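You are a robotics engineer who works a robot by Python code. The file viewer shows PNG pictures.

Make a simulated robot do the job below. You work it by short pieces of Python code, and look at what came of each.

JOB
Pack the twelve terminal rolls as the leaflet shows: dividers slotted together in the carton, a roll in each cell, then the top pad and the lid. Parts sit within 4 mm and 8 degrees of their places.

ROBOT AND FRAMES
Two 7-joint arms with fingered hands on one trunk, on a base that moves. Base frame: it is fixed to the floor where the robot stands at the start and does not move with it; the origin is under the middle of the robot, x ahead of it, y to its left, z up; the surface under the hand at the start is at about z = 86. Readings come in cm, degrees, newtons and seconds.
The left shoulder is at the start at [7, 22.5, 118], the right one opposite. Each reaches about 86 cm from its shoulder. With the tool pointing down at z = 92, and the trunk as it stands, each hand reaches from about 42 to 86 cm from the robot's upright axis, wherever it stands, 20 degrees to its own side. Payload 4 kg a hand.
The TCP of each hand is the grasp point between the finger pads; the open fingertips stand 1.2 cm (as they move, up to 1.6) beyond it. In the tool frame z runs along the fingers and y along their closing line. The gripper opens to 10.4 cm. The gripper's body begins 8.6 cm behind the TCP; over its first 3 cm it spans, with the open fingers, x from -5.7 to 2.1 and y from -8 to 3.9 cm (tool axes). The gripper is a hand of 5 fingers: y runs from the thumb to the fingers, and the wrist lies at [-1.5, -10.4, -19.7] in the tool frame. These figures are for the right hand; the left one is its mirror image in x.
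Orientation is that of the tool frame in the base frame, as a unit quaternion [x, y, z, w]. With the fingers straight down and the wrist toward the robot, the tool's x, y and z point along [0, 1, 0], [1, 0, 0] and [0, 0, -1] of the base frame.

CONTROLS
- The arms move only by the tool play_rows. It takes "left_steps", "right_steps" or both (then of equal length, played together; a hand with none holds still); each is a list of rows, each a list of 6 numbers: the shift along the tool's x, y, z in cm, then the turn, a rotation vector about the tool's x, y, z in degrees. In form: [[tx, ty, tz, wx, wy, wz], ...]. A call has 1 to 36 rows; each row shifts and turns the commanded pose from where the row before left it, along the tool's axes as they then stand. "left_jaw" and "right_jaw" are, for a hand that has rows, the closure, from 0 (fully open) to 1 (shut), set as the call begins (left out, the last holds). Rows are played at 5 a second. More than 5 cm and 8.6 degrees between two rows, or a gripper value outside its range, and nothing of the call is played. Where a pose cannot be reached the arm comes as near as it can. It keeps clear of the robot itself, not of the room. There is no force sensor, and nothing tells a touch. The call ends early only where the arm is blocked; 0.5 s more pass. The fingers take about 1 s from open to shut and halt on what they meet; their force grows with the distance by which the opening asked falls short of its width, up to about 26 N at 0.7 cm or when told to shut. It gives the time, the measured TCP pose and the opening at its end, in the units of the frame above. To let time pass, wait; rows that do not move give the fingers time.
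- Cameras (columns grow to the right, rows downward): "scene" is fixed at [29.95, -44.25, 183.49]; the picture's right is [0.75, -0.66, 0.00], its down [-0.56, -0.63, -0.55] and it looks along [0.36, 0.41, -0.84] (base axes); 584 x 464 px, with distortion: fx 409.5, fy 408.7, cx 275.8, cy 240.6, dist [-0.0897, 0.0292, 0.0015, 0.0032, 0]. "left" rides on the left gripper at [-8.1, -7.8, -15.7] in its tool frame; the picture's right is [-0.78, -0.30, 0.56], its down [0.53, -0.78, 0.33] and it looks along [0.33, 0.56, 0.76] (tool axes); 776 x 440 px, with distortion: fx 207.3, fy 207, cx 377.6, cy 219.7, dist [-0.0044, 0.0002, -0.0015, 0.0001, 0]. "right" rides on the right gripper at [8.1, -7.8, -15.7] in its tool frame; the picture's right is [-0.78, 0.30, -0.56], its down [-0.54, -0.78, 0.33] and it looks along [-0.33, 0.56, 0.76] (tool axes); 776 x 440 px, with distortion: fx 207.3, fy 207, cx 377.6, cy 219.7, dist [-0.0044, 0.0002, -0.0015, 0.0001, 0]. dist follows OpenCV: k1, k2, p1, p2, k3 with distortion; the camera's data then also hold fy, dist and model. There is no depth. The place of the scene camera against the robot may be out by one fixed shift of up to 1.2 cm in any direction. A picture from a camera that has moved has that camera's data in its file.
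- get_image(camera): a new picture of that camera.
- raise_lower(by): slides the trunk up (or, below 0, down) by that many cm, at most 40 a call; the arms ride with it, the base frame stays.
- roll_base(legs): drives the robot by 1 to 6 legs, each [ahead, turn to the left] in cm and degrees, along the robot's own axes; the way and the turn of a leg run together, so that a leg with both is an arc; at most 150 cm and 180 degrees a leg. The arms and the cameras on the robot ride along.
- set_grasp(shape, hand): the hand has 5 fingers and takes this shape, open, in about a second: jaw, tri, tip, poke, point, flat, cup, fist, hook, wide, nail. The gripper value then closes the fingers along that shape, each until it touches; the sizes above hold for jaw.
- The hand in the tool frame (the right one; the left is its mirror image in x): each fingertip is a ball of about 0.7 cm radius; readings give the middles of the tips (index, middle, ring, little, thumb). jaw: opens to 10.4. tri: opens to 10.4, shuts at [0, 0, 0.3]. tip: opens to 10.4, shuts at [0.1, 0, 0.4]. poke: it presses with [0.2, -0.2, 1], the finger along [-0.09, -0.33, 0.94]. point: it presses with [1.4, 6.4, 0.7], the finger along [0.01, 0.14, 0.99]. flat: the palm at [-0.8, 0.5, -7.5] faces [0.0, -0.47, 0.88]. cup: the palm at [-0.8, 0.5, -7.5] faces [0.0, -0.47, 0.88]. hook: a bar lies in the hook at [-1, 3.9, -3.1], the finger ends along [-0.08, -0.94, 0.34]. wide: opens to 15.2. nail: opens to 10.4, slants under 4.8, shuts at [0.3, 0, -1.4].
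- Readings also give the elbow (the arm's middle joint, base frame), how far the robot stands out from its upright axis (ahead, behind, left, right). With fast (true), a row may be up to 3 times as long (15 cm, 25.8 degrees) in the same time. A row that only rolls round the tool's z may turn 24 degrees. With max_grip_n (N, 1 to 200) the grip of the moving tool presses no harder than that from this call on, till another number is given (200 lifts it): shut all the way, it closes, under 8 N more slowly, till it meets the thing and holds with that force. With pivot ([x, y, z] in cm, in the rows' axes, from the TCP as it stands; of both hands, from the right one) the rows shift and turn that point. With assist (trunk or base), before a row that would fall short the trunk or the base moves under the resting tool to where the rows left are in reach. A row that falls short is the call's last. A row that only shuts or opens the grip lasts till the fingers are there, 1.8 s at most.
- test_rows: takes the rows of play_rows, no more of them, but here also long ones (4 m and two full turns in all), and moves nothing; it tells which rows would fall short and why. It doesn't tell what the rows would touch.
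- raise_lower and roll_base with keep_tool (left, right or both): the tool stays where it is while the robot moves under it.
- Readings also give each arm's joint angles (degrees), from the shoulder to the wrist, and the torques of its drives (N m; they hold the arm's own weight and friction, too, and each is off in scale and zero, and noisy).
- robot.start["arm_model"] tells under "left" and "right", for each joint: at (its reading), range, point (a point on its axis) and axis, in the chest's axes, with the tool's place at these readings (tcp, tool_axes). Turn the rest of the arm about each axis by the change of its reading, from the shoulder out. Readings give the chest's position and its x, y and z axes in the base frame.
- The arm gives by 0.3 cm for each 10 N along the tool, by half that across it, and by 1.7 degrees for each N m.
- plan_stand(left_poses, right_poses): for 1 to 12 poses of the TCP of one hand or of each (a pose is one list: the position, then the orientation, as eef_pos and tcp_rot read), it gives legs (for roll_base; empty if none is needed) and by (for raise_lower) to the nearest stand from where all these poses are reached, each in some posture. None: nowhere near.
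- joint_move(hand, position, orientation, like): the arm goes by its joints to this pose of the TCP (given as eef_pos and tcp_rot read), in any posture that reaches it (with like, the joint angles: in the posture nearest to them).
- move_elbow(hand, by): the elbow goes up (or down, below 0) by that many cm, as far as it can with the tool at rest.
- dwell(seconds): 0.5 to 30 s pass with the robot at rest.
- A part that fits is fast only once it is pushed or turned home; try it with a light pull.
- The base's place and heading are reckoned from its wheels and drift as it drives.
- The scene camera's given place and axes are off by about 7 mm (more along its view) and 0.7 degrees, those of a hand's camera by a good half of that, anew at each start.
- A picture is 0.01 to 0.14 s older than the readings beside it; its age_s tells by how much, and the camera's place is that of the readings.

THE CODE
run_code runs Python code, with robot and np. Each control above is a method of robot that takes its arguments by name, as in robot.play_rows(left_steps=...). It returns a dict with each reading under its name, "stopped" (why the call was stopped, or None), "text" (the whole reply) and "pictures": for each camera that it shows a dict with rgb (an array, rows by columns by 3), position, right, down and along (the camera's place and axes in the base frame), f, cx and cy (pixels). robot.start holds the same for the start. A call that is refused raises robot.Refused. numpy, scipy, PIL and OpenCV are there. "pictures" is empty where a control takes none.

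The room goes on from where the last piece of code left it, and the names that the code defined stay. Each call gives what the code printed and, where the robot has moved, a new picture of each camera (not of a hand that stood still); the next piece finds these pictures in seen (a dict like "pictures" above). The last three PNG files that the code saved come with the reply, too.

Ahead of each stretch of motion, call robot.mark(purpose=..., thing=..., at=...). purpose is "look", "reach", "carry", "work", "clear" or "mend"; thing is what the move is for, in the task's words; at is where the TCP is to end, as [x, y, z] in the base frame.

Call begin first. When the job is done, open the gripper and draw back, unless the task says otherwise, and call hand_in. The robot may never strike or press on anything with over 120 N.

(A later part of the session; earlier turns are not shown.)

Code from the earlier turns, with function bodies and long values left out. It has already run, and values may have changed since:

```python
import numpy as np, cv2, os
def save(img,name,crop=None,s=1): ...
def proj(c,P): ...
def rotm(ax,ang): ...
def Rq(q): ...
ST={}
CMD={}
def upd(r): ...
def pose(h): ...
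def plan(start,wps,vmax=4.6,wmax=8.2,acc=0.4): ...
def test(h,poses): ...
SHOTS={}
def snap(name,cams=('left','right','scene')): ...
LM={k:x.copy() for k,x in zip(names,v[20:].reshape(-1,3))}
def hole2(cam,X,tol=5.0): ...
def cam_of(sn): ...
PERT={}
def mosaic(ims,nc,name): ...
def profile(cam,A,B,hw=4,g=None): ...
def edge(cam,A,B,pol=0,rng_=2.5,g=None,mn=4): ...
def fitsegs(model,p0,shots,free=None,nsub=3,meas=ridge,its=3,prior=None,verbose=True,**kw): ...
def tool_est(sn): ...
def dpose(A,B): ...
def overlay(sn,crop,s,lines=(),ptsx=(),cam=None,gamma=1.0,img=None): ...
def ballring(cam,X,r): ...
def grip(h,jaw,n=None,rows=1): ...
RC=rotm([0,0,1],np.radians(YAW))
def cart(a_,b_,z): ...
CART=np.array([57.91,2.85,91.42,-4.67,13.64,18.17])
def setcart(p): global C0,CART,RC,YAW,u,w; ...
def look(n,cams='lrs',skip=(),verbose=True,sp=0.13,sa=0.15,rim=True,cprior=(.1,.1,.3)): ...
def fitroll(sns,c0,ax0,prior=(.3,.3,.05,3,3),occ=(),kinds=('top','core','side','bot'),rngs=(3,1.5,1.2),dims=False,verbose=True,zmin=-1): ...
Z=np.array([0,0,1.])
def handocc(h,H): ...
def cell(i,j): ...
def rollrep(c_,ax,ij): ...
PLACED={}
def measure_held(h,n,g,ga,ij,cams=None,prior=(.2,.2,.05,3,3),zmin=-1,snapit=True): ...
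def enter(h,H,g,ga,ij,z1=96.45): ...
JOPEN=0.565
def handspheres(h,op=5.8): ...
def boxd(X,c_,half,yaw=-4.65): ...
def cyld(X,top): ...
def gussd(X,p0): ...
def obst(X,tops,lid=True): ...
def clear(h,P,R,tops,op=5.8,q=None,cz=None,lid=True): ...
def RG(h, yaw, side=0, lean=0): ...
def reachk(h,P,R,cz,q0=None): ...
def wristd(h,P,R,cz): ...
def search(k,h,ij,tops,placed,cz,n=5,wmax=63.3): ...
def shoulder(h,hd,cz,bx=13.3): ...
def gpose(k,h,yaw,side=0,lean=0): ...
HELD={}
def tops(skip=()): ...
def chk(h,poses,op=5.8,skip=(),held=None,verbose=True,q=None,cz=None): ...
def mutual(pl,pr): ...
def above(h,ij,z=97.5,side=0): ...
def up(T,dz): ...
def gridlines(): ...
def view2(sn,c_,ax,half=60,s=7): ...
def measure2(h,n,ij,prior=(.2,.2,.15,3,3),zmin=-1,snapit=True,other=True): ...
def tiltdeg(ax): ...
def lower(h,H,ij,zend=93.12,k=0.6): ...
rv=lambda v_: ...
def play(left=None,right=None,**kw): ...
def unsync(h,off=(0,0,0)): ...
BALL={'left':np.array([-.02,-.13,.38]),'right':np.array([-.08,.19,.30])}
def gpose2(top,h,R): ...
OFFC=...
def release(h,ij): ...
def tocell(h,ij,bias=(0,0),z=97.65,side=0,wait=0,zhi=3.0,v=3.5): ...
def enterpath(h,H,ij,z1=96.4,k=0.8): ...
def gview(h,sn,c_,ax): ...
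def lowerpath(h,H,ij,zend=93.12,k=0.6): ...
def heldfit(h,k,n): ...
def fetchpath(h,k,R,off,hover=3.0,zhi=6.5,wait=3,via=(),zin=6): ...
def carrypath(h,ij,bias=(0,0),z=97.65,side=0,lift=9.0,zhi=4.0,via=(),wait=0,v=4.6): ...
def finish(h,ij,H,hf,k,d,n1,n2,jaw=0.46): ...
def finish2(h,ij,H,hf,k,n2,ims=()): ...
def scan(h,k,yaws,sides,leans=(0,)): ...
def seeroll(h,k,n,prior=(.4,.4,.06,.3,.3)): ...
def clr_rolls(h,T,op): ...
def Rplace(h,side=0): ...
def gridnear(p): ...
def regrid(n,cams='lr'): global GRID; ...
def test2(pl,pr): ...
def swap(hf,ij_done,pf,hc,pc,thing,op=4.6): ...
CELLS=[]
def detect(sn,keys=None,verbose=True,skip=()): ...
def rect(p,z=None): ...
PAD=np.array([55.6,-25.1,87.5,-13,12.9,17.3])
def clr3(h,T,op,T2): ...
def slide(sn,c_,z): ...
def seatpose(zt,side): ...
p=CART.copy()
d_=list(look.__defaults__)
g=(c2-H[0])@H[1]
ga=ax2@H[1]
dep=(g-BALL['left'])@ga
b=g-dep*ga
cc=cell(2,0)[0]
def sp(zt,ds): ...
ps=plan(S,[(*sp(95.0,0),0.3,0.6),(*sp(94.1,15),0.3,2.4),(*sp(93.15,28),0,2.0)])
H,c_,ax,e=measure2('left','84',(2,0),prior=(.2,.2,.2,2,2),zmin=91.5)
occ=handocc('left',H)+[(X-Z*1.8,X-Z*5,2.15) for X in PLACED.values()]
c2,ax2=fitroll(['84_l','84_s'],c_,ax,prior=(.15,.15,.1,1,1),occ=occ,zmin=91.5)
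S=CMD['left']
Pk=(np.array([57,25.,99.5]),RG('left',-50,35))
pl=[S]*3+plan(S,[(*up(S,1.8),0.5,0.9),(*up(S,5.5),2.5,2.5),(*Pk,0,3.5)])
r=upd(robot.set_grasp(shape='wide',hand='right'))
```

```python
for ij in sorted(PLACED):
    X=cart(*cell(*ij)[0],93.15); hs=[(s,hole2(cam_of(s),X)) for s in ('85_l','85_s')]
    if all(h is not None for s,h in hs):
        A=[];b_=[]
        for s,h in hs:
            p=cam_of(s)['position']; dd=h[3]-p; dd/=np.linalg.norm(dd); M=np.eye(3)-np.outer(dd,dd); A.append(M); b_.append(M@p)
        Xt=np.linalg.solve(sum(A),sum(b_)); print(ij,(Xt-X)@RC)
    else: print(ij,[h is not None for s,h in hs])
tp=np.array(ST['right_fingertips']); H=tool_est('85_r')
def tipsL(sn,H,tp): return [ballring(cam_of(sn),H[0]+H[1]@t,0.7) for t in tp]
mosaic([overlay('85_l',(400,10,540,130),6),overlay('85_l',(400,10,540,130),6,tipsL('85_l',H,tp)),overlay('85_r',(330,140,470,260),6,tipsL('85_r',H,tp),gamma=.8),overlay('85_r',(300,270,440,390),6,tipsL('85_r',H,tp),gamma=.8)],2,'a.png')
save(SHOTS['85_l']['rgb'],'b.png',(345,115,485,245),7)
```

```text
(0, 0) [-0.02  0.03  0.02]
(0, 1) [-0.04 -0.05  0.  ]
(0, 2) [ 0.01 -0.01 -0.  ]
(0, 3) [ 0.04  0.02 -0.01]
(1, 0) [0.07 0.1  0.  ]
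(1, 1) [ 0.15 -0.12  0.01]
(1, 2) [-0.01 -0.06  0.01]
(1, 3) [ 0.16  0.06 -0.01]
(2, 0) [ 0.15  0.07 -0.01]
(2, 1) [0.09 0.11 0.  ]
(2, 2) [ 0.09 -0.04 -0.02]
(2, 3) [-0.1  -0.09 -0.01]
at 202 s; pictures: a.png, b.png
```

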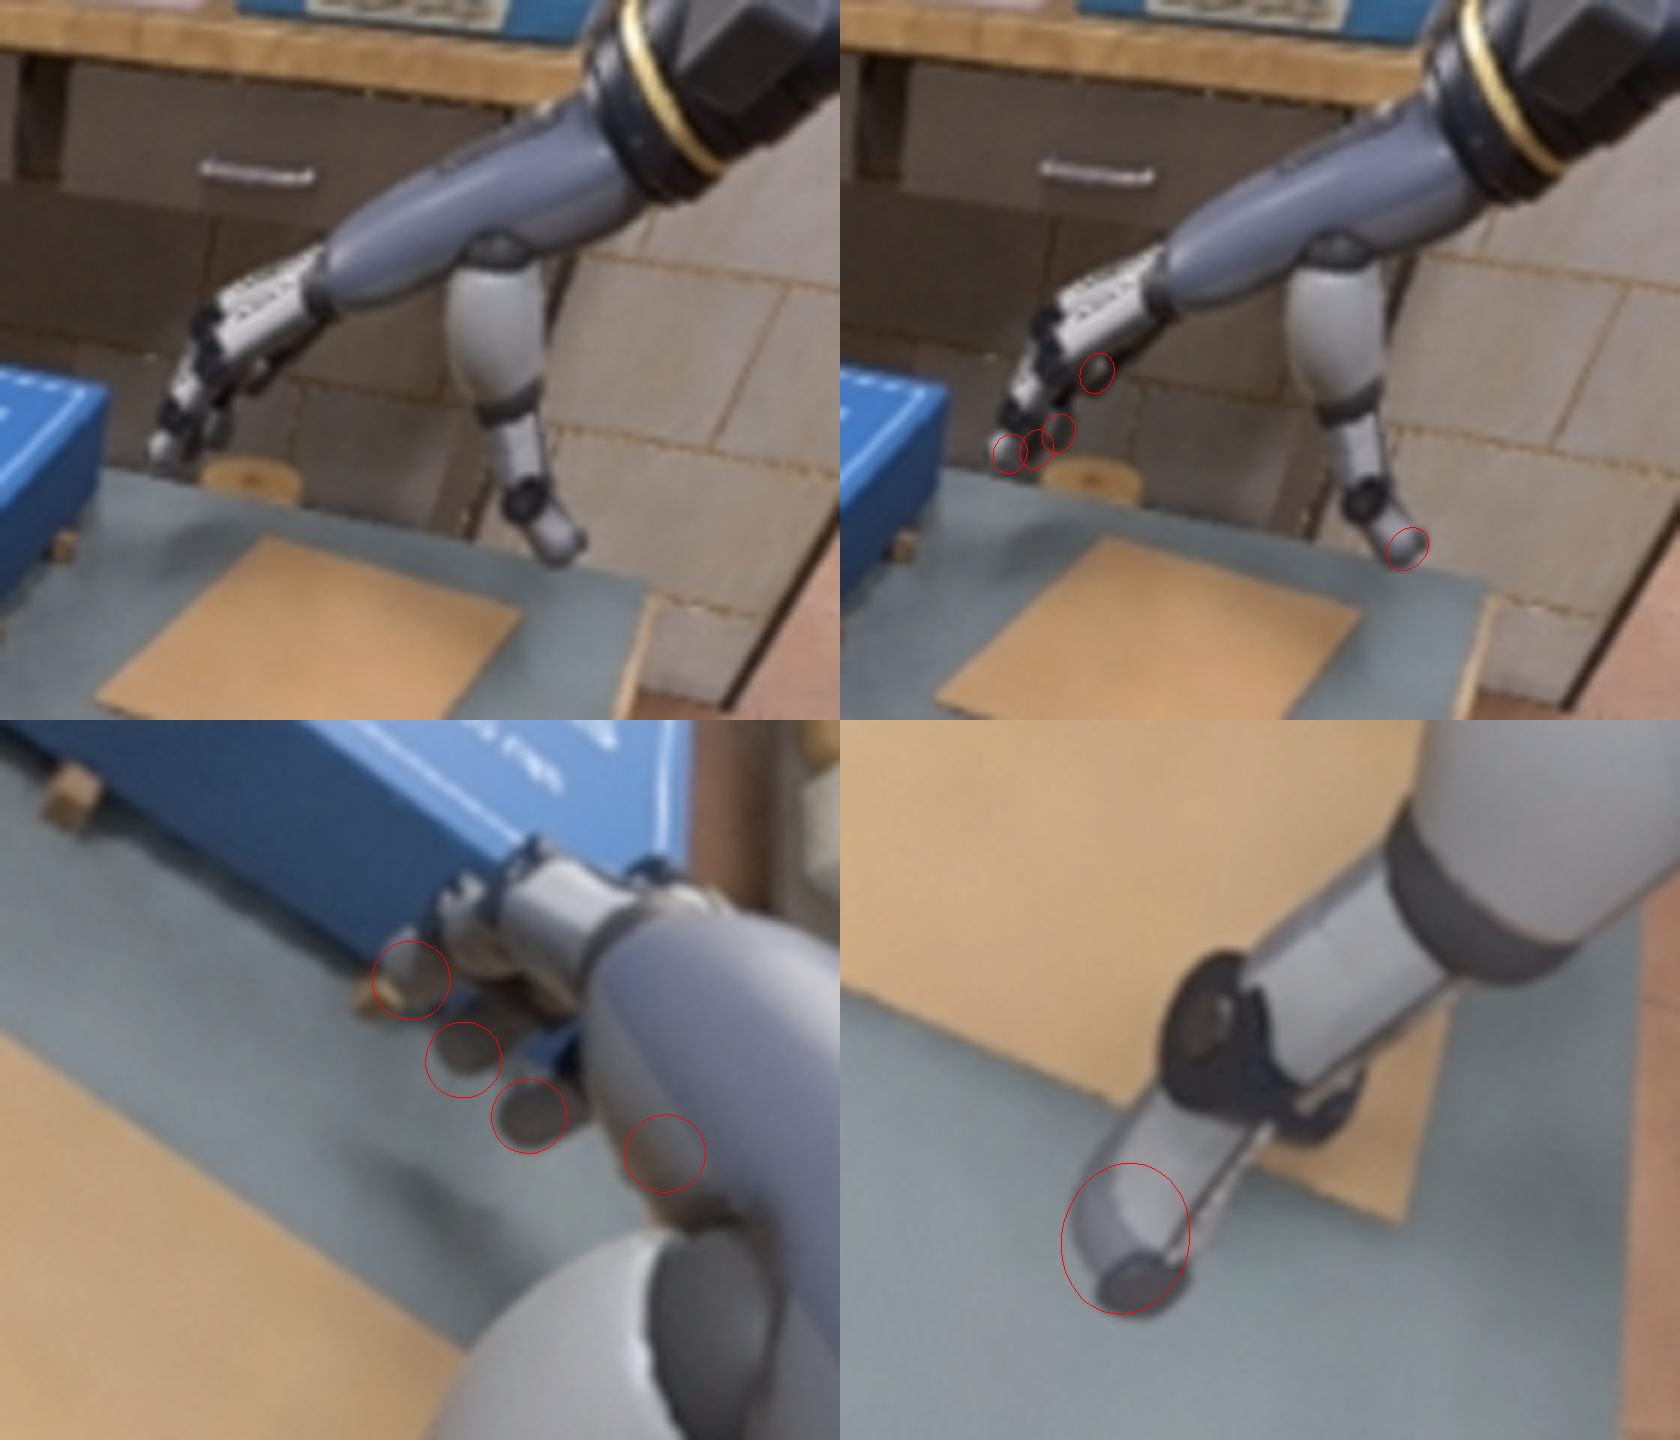

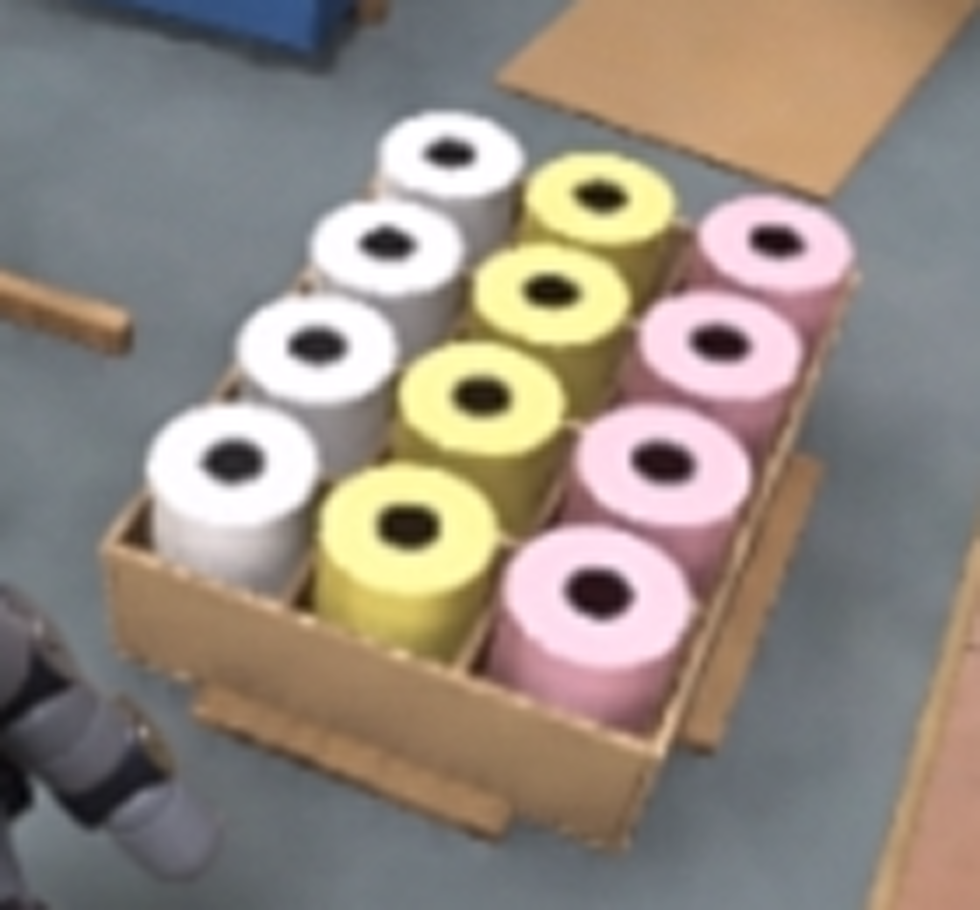

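```python
def chroma(cam): 
    a=cam['rgb'].astype(np.float32); return a
def boxedges(p,cam,zb):
    """silhouette edges of a flat box seen from above: (A,B,index)"""
    T=rect(p); Bm=rect(p,zb); c0=np.mean(T,0); o=[]
    for i in range(4):
        A,B=T[i],T[(i+1)%4]; nrm=(A+B)/2-c0; facing=(cam['position']-(A+B)/2)@nrm>0
        o.append((Bm[i],Bm[(i+1)%4],i,True) if facing else (A,B,i,False))
    return o
for sn in ('85_r','85_l','84_l','53_l','71_l'):
    cam=cam_of(sn)
    for A,B,i,fc in boxedges(PAD,cam,87.2):
        pr=profile(cam,A*.65+B*.35,A*.4+B*.6,5,cam['rgb'][...,0].astype(np.float32))
        if pr is not None:
            s,I,n=pr; sg=np.sign(n@(proj(cam,(A+B)/2)[0]-proj(cam,np.mean(rect(PAD),0))[0])); print(sn,i,fc,(I[::2] if sg>0 else I[::-1][::2]).round().astype(int).tolist())
```

```text
85_r 0 False [173, 173, 173, 173, 173, 173, 172, 170, 166, 158, 147, 134, 123, 114, 110, 107, 106, 106, 106, 106, 107]
85_r 1 False [87, 88, 89, 90, 91, 92, 93, 94, 95, 96, 97, 98, 98, 99, 100, 101, 102, 103, 104, 105, 106]
85_r 2 True [178, 178, 178, 177, 177, 175, 172, 164, 151, 134, 118, 106, 99, 96, 96, 96, 97, 98, 99, 101, 102]
85_r 3 False [189, 189, 189, 189, 189, 188, 188, 188, 186, 183, 176, 164, 149, 134, 122, 114, 111, 110, 111, 112, 113]
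85_l 0 False [185, 184, 183, 182, 182, 181, 179, 176, 170, 159, 145, 130, 120, 113, 110, 108, 107, 106, 104, 103, 101]
85_l 1 False [168, 166, 164, 162, 160, 158, 155, 151, 143, 130, 116, 105, 97, 94, 92, 92, 91, 91, 92, 92, 93]
85_l 2 True [189, 189, 189, 188, 187, 185, 182, 174, 160, 144, 129, 119, 115, 113, 113, 113, 114, 115, 116, 117, 118]
85_l 3 True [196, 196, 196, 196, 196, 196, 194, 188, 174, 152, 133, 124, 124, 126, 127, 127, 131, 144, 165, 186, 203]
84_l 0 False [177, 177, 177, 176, 176, 176, 174, 172, 167, 157, 144, 129, 119, 113, 111, 110, 110, 109, 109, 109, 109]
84_l 1 False [149, 148, 146, 145, 143, 140, 134, 124, 112, 100, 90, 84, 83, 83, 85, 87, 90, 92, 93, 95, 95]
84_l 2 True [184, 183, 182, 182, 181, 178, 173, 161, 144, 127, 115, 110, 108, 107, 107, 107, 108, 109, 111, 112, 113]
84_l 3 True [189, 189, 189, 189, 190, 189, 186, 178, 161, 137, 117, 110, 111, 115, 117, 117, 117, 117, 117, 118, 120]
53_l 0 False [185, 185, 185, 184, 184, 183, 182, 180, 177, 170, 157, 142, 129, 120, 116, 115, 114, 114, 115, 115, 115]
53_l 3 True [192, 193, 193, 193, 193, 191, 186, 172, 150, 126, 108, 100, 101, 106, 109, 111, 112, 113, 115, 116, 118]
71_l 0 False [188, 188, 187, 187, 187, 186, 185, 184, 181, 174, 162, 147, 133, 124, 120, 118, 117, 117, 117, 117, 117]
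71_l 1 False [196, 197, 197, 197, 197, 197, 196, 193, 186, 175, 161, 147, 137, 131, 128, 127, 126, 126, 125, 125, 125]
71_l 2 True [203, 202, 202, 201, 197, 186, 164, 137, 116, 108, 108, 111, 112, 113, 114, 116, 118, 120, 122, 123, 125]
71_l 3 True [201, 201, 201, 201, 201, 202, 201, 199, 190, 169, 143, 123, 116, 118, 119, 120, 120, 120, 121, 123, 124]
at 202 s; pictures: none, as the robot has not moved
```

```python
for ij in ((2,0),(2,1),(2,3)):
    X=cart(*cell(*ij)[0],93.15); hs=[hole2(cam_of(s),X) for s in ('85_l','85_s')]; LM['c%d%d'%ij]=(hs[0][3]+hs[1][3])/2; CELLS.append('c%d%d'%ij)
look('85')
def redge(cam,A,B,**kw): return edge(cam,A,B,g=cam['rgb'][...,0].astype(np.float32),mn=12,**kw)
def padm(p):
    C=rect(p); return [(C[i],C[(i+1)%4]) for i in range(4)]
for shots in (['85_l','84_l','71_l','69_l','65_l','63_l','53_l','51_l','48_l','57_l','85_s','48_s','54_r','56_r','60_r','62_r','72_r'],['85_l','84_l','71_l','69_l','65_l','63_l','53_l','51_l','85_r']):
    P2=fitsegs(padm,PAD,shots,nsub=4,meas=redge,rng_=2.0)
PAD=P2
print(fitsegs(padm,PAD,['85_r'],free=[0,1,3],nsub=6,meas=redge,rng_=2.0),PERT['85_r'],dpose(tool_est('85_r'),pose('right')))
LID=np.array([76.7,-25.75,92.6,-4.7,14.5,19.0])
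def lidlines(p,h=4.4):
    T=rect(p); Bm=rect(p,p[2]-h); return [T+T[:1],Bm+Bm[:1]]+[[T[i],Bm[i]] for i in range(4)]
ims=[]
for sn in ('85_r','63_r','65_l','53_l','84_l','85_s','52_r','71_l','85_l'):
    cam=cam_of(sn); q=proj(cam,rect(LID)+rect(LID,88.2)); H_,W_=cam['rgb'].shape[:2]; q=np.clip(q,0,[W_,H_]); m=((q.max(0)+q.min(0))/2).astype(int); hw=int(min(max((q.max(0)-q.min(0)).max()/2+8,40),200))
    x0=int(np.clip(m[0]-hw,0,W_-2*hw)); y0=int(np.clip(m[1]-hw,0,H_-2*hw))
    ims.append(cv2.resize(overlay(sn,(x0,y0,x0+2*hw,y0+2*hw),max(2,int(np.ceil(300/hw))),lidlines(LID)),(580,580),interpolation=cv2.INTER_AREA))
mosaic(ims,3,'a.png')
```

```text
look 85 carton [57.96  2.89 -4.73] {'85_l': (12, 0.81, 10, 0.14), '85_r': (1, 0.01, 3, 0.12), '85_s': (12, 0.4, 15, 0.16)}
p [ 55.73 -25.15  87.4  -12.95  12.92  17.48] sd [0.01 0.02 0.01 0.06 0.01 0.02] n 166 med|r| 0.15
p [ 55.73 -25.15  87.4  -12.93  12.92  17.5 ] sd [0.01 0.02 0.01 0.06 0.01 0.02] n 125 med|r| 0.12
p [ 55.64 -25.13  87.4  -12.88  12.92  17.5 ] sd [0.01 0.01 0.09] n 18 med|r| 0.11
[ 55.64 -25.13  87.4  -12.88  12.92  17.5 ] [-0.08  0.12 -0.07  0.02 -0.05 -0.08] [-0.31 -0.02  0.19  0.09  0.07  0.05]
at 202 s; pictures: a.png
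```

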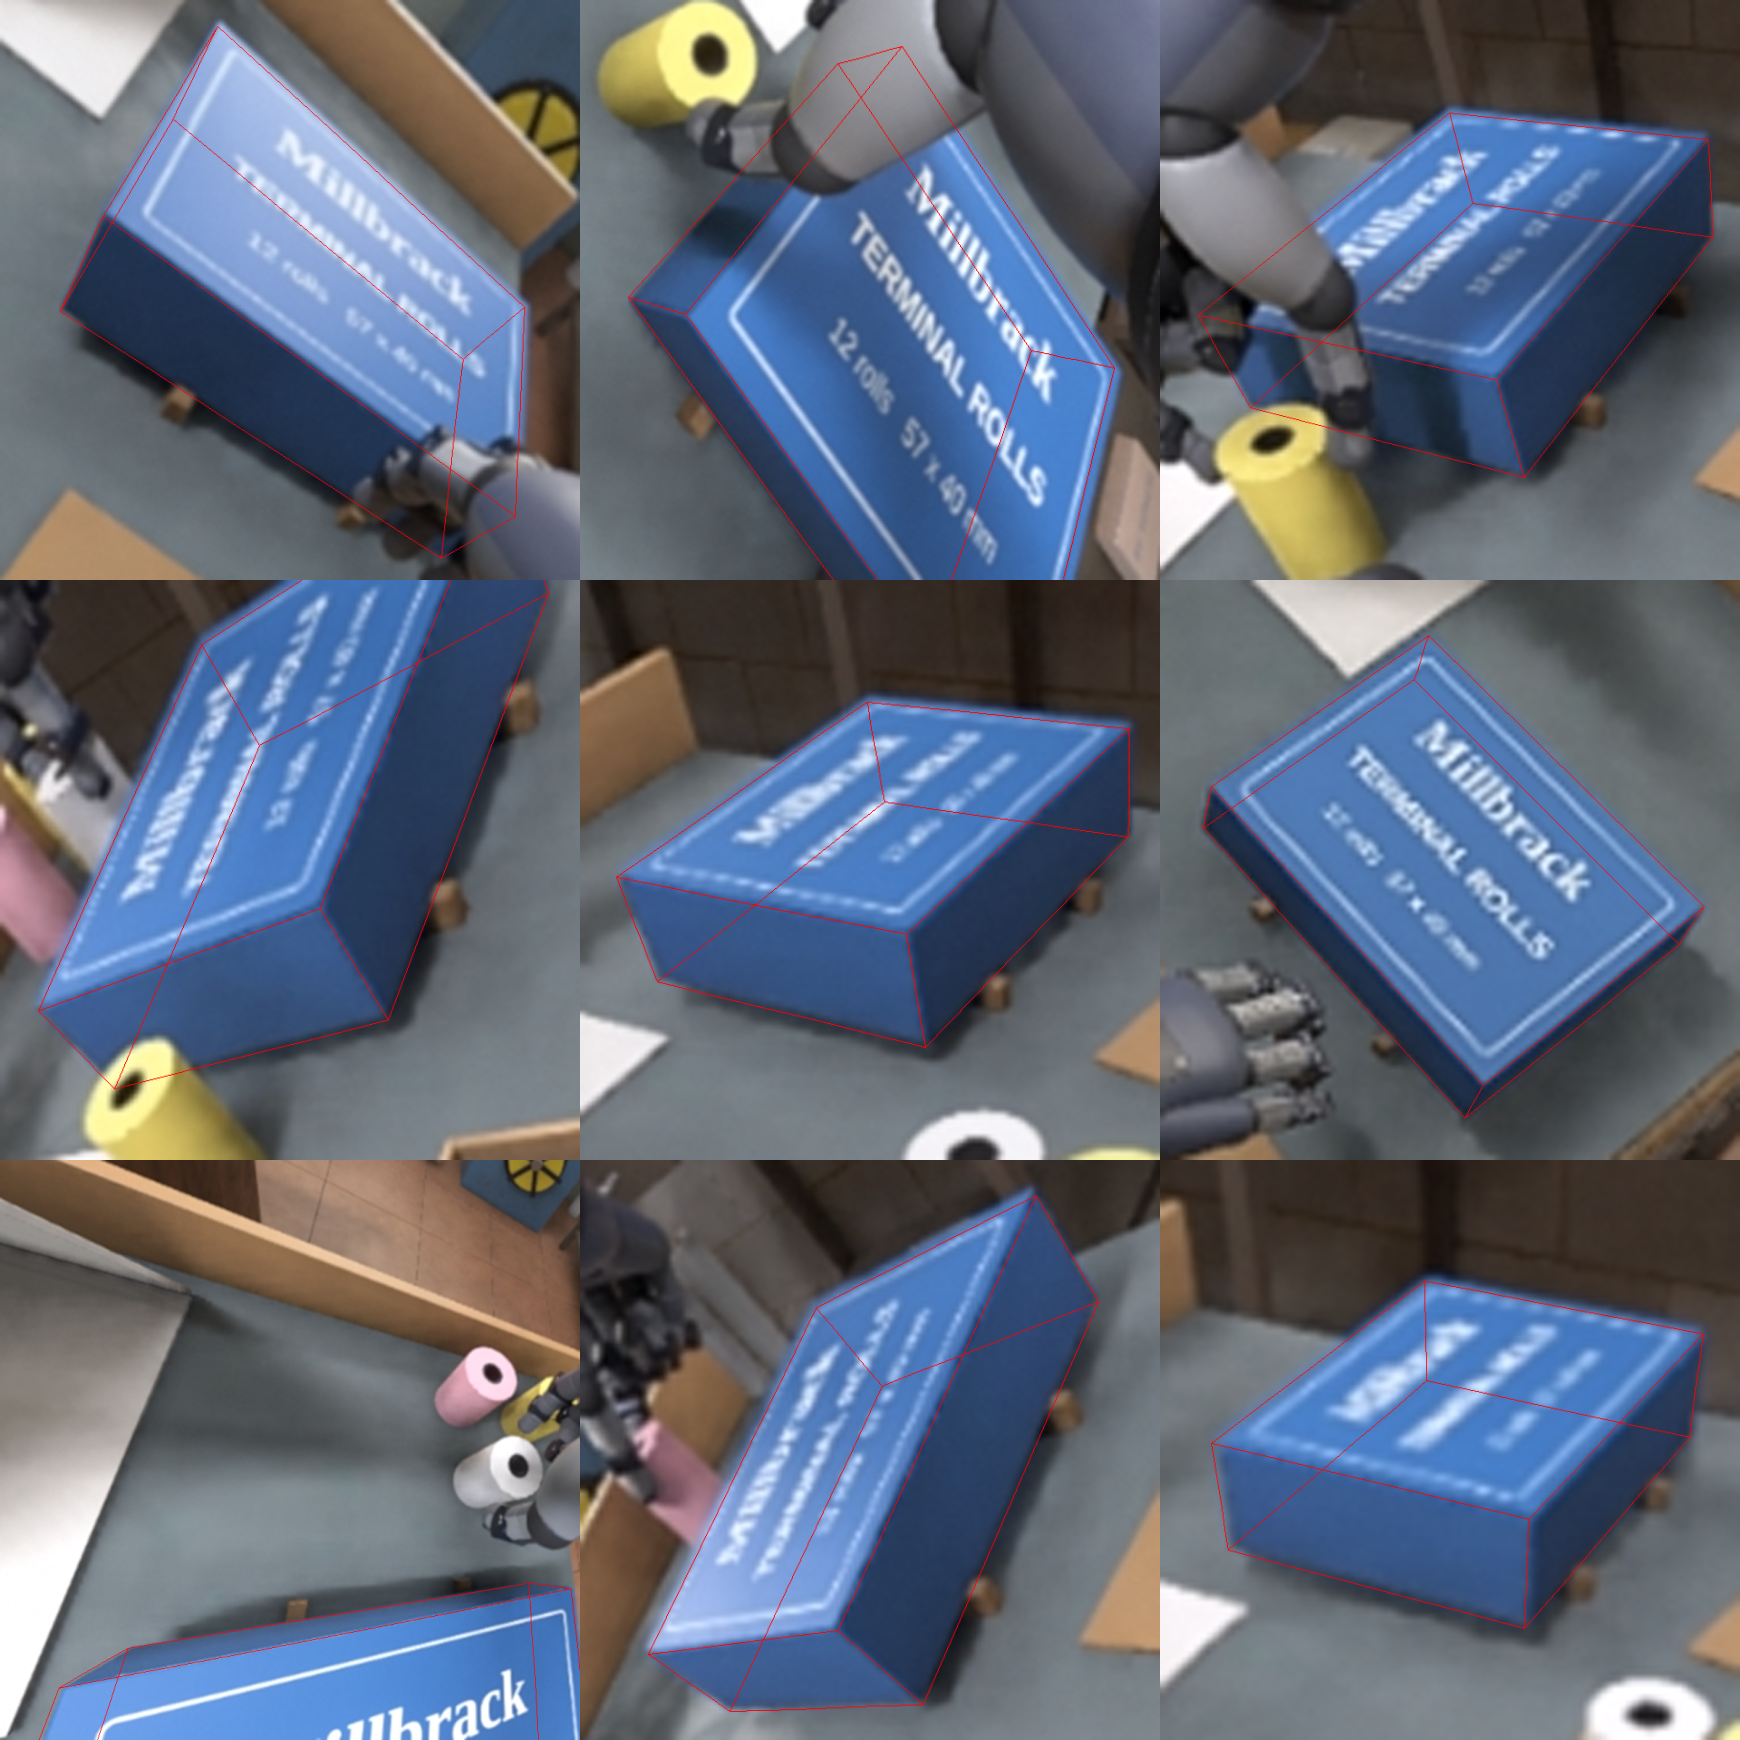

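```python
ZTAB=87.12
S=CMD['right']; Rp=RG('right',-12.93)
T=(S[0]+[0,0,-4.4]-0.22*Rp[:,1]+0.05*Rp[:,0],Rp)
print(test('right',plan(S,[(*T,0,1.5)]))[:100])
play(right=plan(S,[(*T,0,1.5)]),right_jaw=0.085,max_grip_n=10)
print(ST['right_fingertips'],ST['right_gripper_width'])
snap('86'); look('86')
tp=np.array(ST['right_fingertips']); H=tool_est('86_r'); print(dpose(H,CMD['right']),dpose(H,pose('right')))
Pr=fitsegs(padm,PAD,['86_r'],free=[0,1,3],nsub=6,meas=redge,rng_=2.5); C=rect(Pr)
def inpad(X,p): a=np.radians(p[3]); return (np.array(X)-[p[0],p[1],ZTAB])@rotm([0,0,1],a)
print(inpad(H[0]+tp@H[1].T,Pr))
mosaic([overlay('86_s',(270,290,370,390),8,tipsL('86_s',H,tp)+[C+C[:1]]),overlay('86_l',(400,60,510,160),8,tipsL('86_l',H,tp)+[C+C[:1]]),overlay('86_r',(340,140,460,260),7,tipsL('86_r',H,tp)+[C+C[:1]],gamma=.8),overlay('86_r',(300,270,420,390),7,tipsL('86_r',H,tp)+[C+C[:1]],gamma=.8)],2,'a.png')
```

```text
every row is in reach
right fingertips at the last pose, as now bent (base frame): [[63.7, -26.0, 89
right t 203.4 P [ 55.66 -24.65  88.05] dP [ 0.26  0.35 -0.05] dR [0.18 0.14 0.27] w 14.17 q [51.1, 66.3, -69.4, 137.4, -147.8, 84.7, -97.4] cz 117.28
[[0.58, 7.58, -0.78], [-1.12, 7.63, -0.8], [-2.84, 7.77, -1.07], [-4.4, 7.36, -3.23], [-0.03, -7.52, -0.82]] 14.17
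 look 86 carton [57.96  2.89 -4.73] {'86_l': (12, 0.76, 11, 0.1), '86_r': (0, 0, 3, 0.11), '86_s': (12, 0.4, 15, 0.2)}
[0.19 0.33 0.06 0.31 0.21 0.17] [-0.07 -0.02  0.11  0.13  0.07 -0.1 ]
p [ 55.75 -25.11  87.4  -13.04  12.92  17.5 ] sd [0.01 0.01 0.09] n 20 med|r| 0.26
[[ 7.33  1.01  1.79]
 [ 7.39 -0.69  1.8 ]
 [ 7.54 -2.41  2.06]
 [ 7.15 -3.99  4.21]
 [-7.77  0.32  1.89]]
at 203 s; pictures: scene, right, a.png
```

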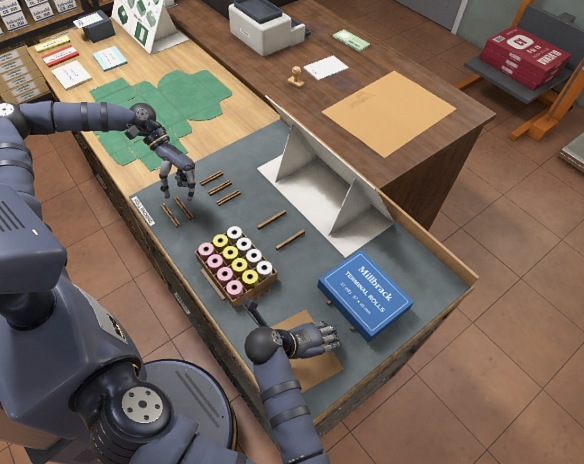

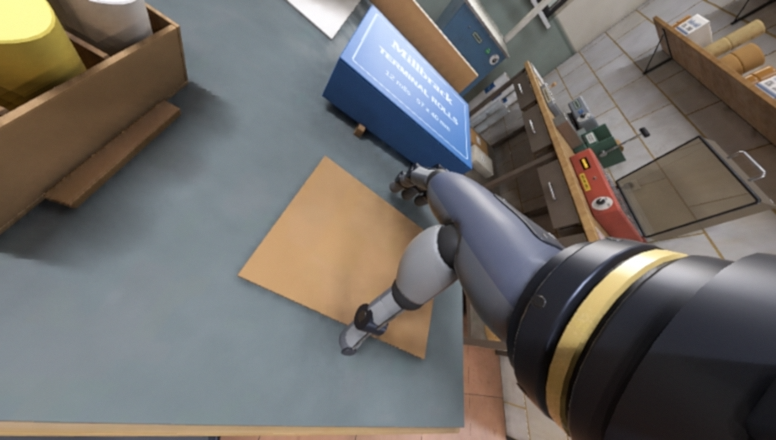

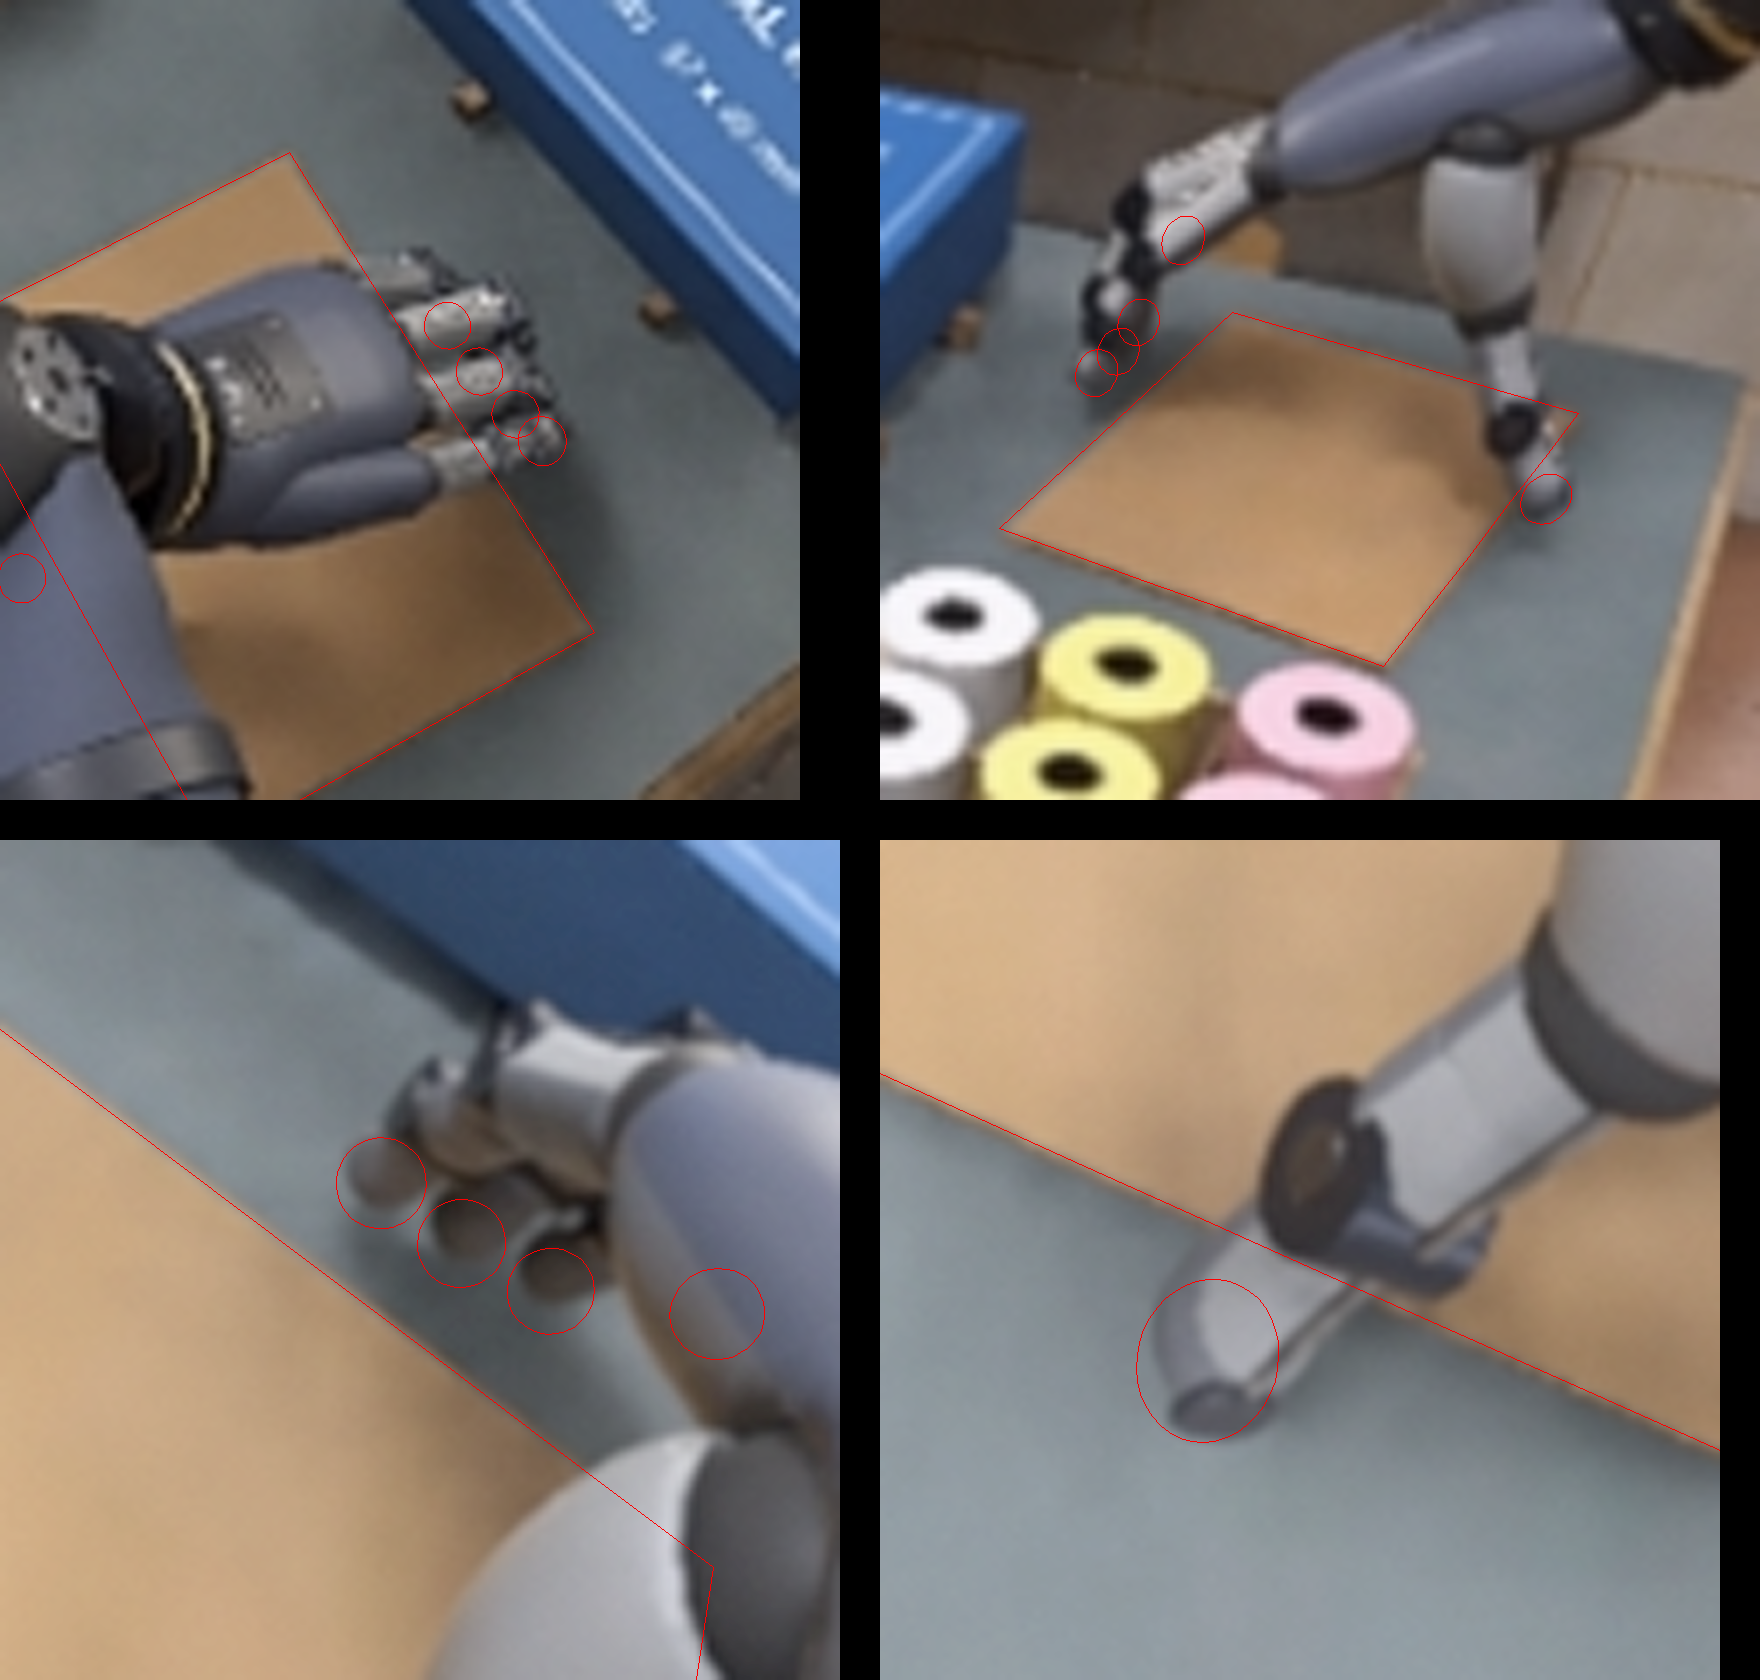

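```python
S=CMD['right']; T=(S[0]+[0,0,-1.1]+0.07*S[1][:,1]-0.15*S[1][:,0],S[1])
play(right=plan(S,[(*T,0,0.3)]),right_jaw=0.13,max_grip_n=10)
def padlook(n):
    print(ST['right_fingertips'],ST['right_gripper_width'],ST['right_joint torques'])
    snap(n); look(n)
    tp=np.array(ST['right_fingertips']); H=tool_est(n+'_r'); print('est-cmd',dpose(H,CMD['right']))
    Pr=fitsegs(padm,PAD,[n+'_r'],free=[0,1,3],nsub=6,meas=redge,rng_=2.5); C=rect(Pr)
    print(inpad(H[0]+tp@H[1].T,Pr))
    mosaic([overlay(n+'_l',(400,60,510,160),8),overlay(n+'_l',(400,60,510,160),8,tipsL(n+'_l',H,tp)+[C+C[:1]]),overlay(n+'_r',(340,150,460,270),7,gamma=.8),overlay(n+'_r',(300,270,420,390),7,gamma=.8)],2,'a.png')
    return H,Pr
H,Pr=padlook('87')
```

```text
right t 204.7 P [ 55.76 -24.92  87.14] dP [0.33 0.24 0.14] dR [0.25 0.05 0.27] w 13.17 q [49.8, 66.3, -70.2, 136.7, -149.7, 83.4, -97.1] cz 117.28
[[0.62, 6.97, -0.48], [-1.04, 7.4, -0.47], [-2.69, 7.45, -0.86], [-4.35, 6.95, -2.81], [0.02, -7.13, -0.53]] 13.17 [9.52, 4.72, 4.96, 2.18, -0.63, 0.03, -0.03]
 look 87 carton [57.96  2.89 -4.74] {'87_l': (12, 0.76, 11, 0.1), '87_r': (0, 0, 3, 0.11), '87_s': (12, 0.4, 16, 0.17)}
est-cmd [0.29 0.23 0.34 0.19 0.05 0.24]
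p [ 56.56 -25.38  87.4  -12.94  12.92  17.5 ] sd [29.25  6.72  0.1 ] n 8 med|r| 0.03
[[ 6.05  0.9   0.69]
 [ 6.49 -0.76  0.67]
 [ 6.55 -2.41  1.06]
 [ 6.06 -4.08  3.  ]
 [-8.05  0.24  0.76]]
at 205 s; pictures: scene, right, a.png
```

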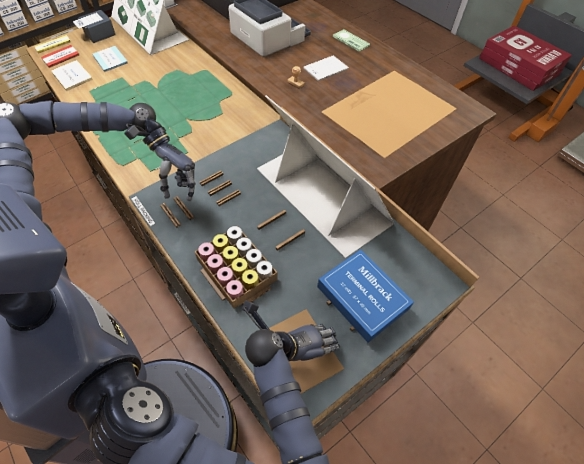

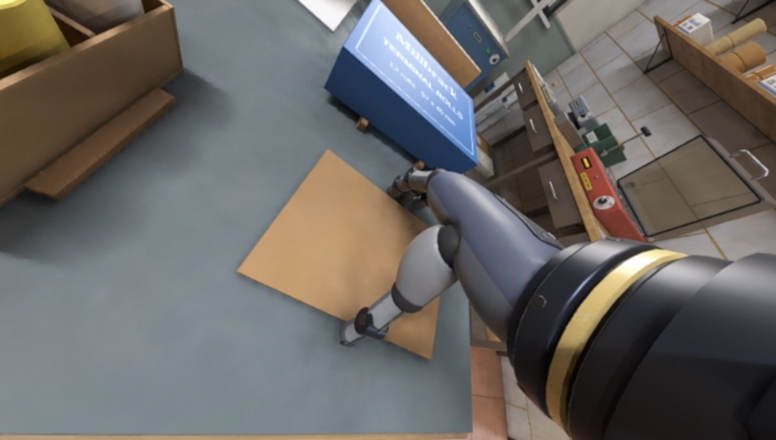

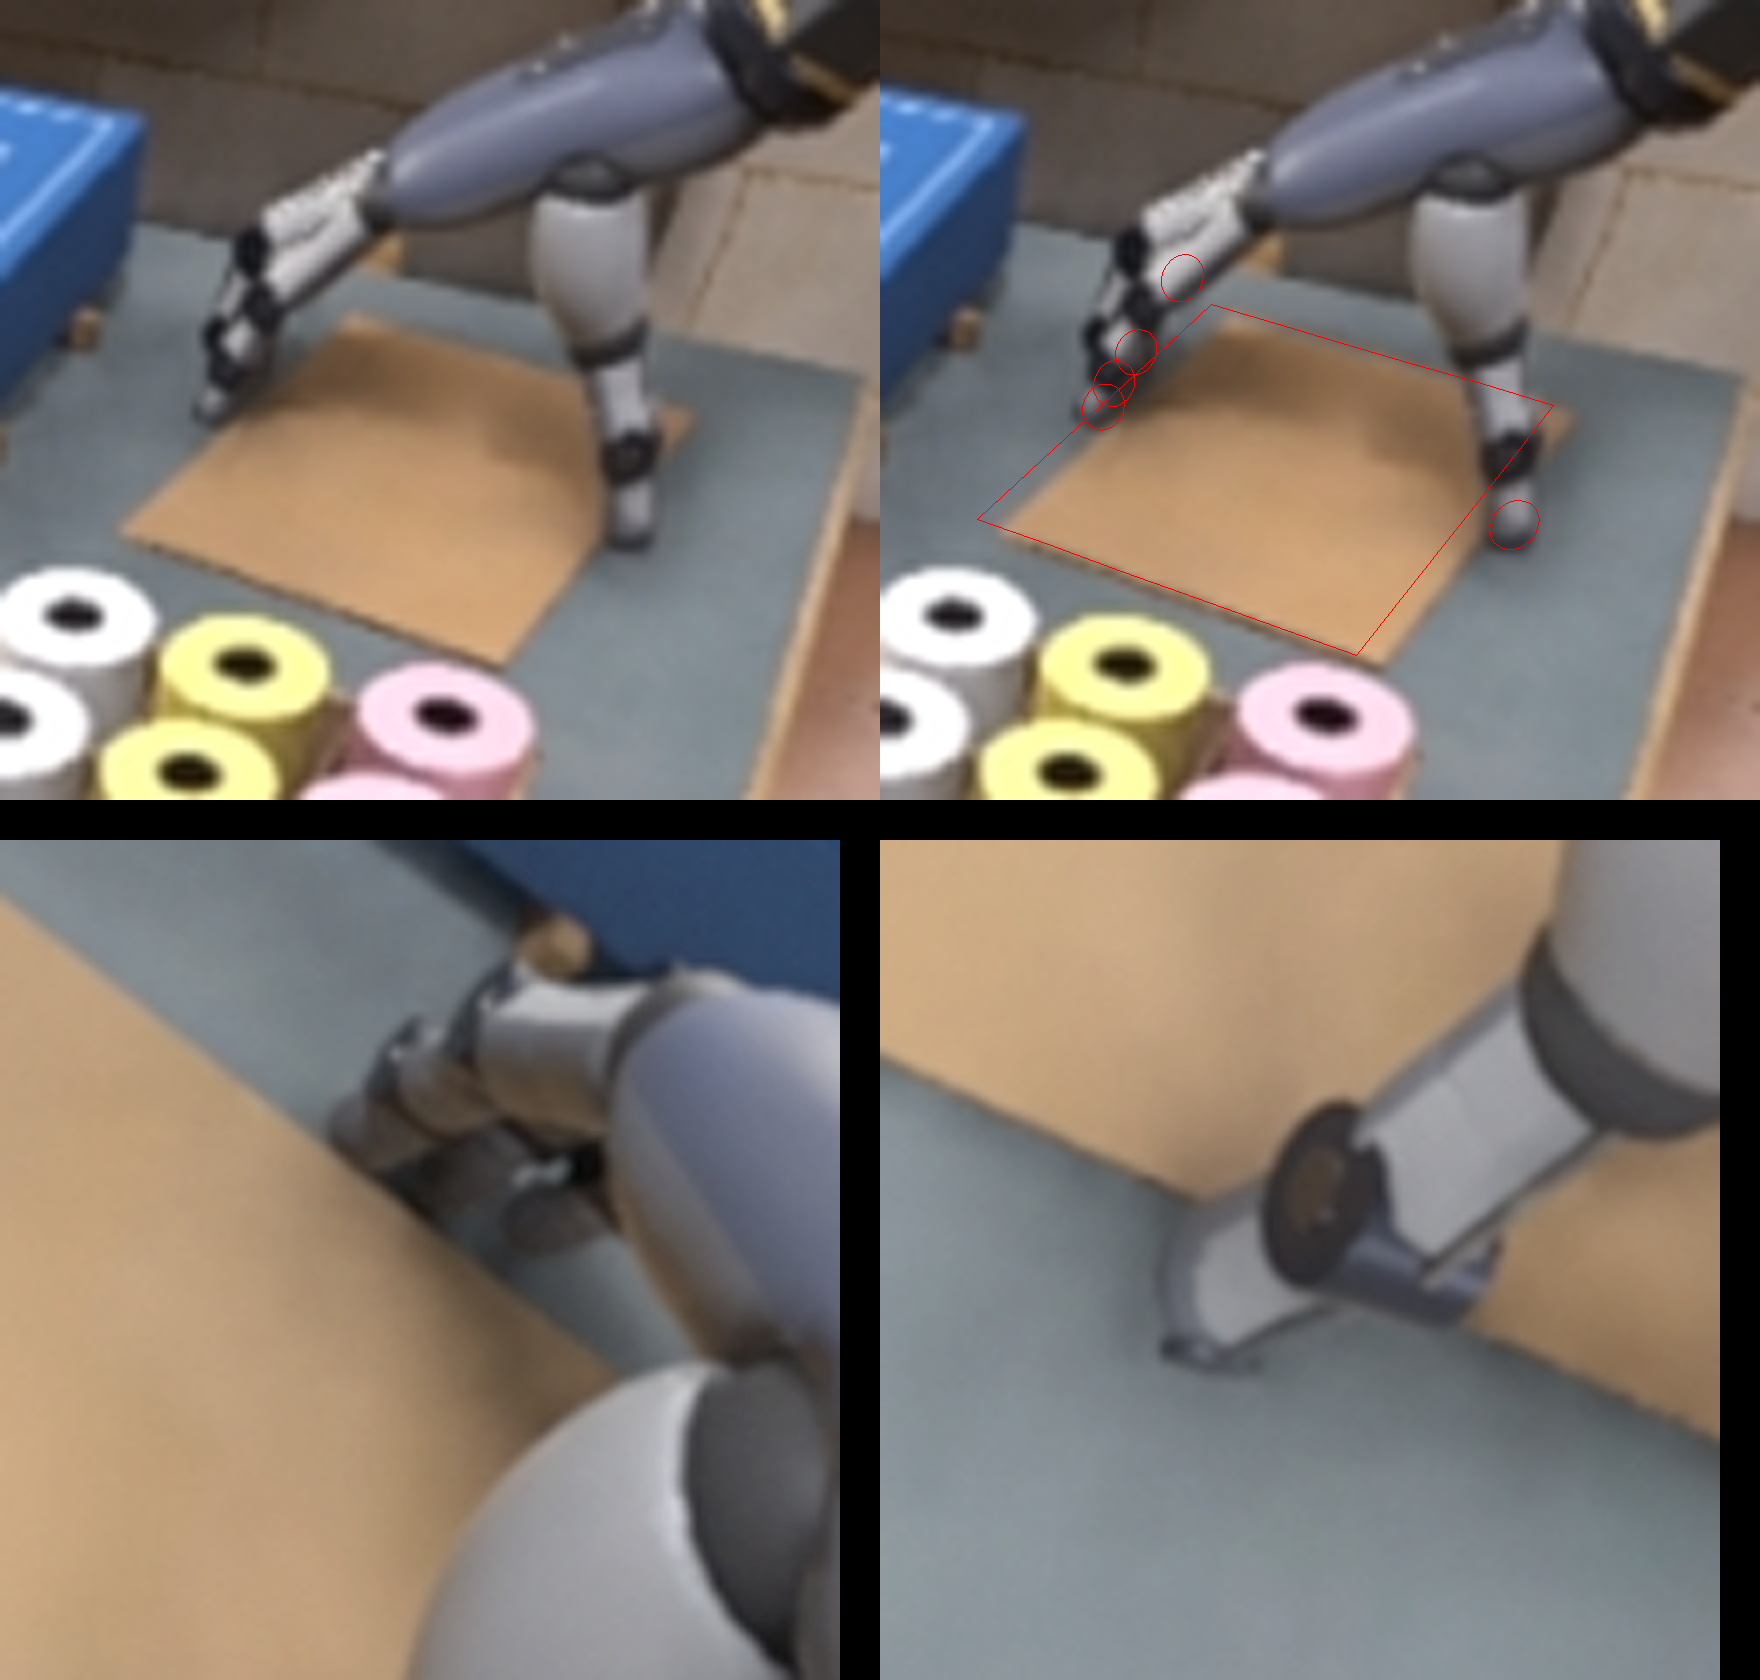

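```python
grip('right',0.215,10)
def padlook(n,z=87.4,P0=None):
    print(ST['right_fingertips'],ST['right_gripper_width'],ST['right_joint torques'])
    snap(n); look(n)
    tp=np.array(ST['right_fingertips']); H=tool_est(n+'_r'); print('est-cmd',dpose(H,CMD['right']))
    mosaic([overlay(n+'_l',(400,60,510,160),8),overlay(n+'_r',(220,130,460,380),3),overlay(n+'_r',(340,150,460,270),7,gamma=.8),overlay(n+'_r',(300,270,420,390),7,gamma=.8)],2,'a.png')
    return H
H=padlook('88')
```

```text
right t 205.6 P [ 55.79 -24.81  87.26] dP [0.36 0.35 0.26] dR [ 0.11 -0.5   0.27] w 12.32 q [49.8, 66.3, -70.2, 136.8, -150.3, 83.5, -96.9] cz 117.28
  tips [0.66, 6.6, -0.16] [-1.08, 7.09, -0.32] [-0.08, -7.0, -0.42]
[[0.66, 6.6, -0.16], [-1.08, 7.09, -0.32], [-2.73, 6.65, -0.39], [-4.41, 6.02, -2.09], [-0.08, -7.0, -0.42]] 12.32 [7.17, 4.2, 3.27, 1.75, 0.39, 0.11, -0.16]
 look 88 carton [57.96  2.89 -4.74] {'88_l': (12, 0.78, 11, 0.14), '88_r': (0, 0, 3, 0.12), '88_s': (12, 0.4, 16, 0.15)}
est-cmd [ 0.53  0.28  0.39  0.08 -0.54  0.28]
at 206 s; pictures: scene, right, a.png
```

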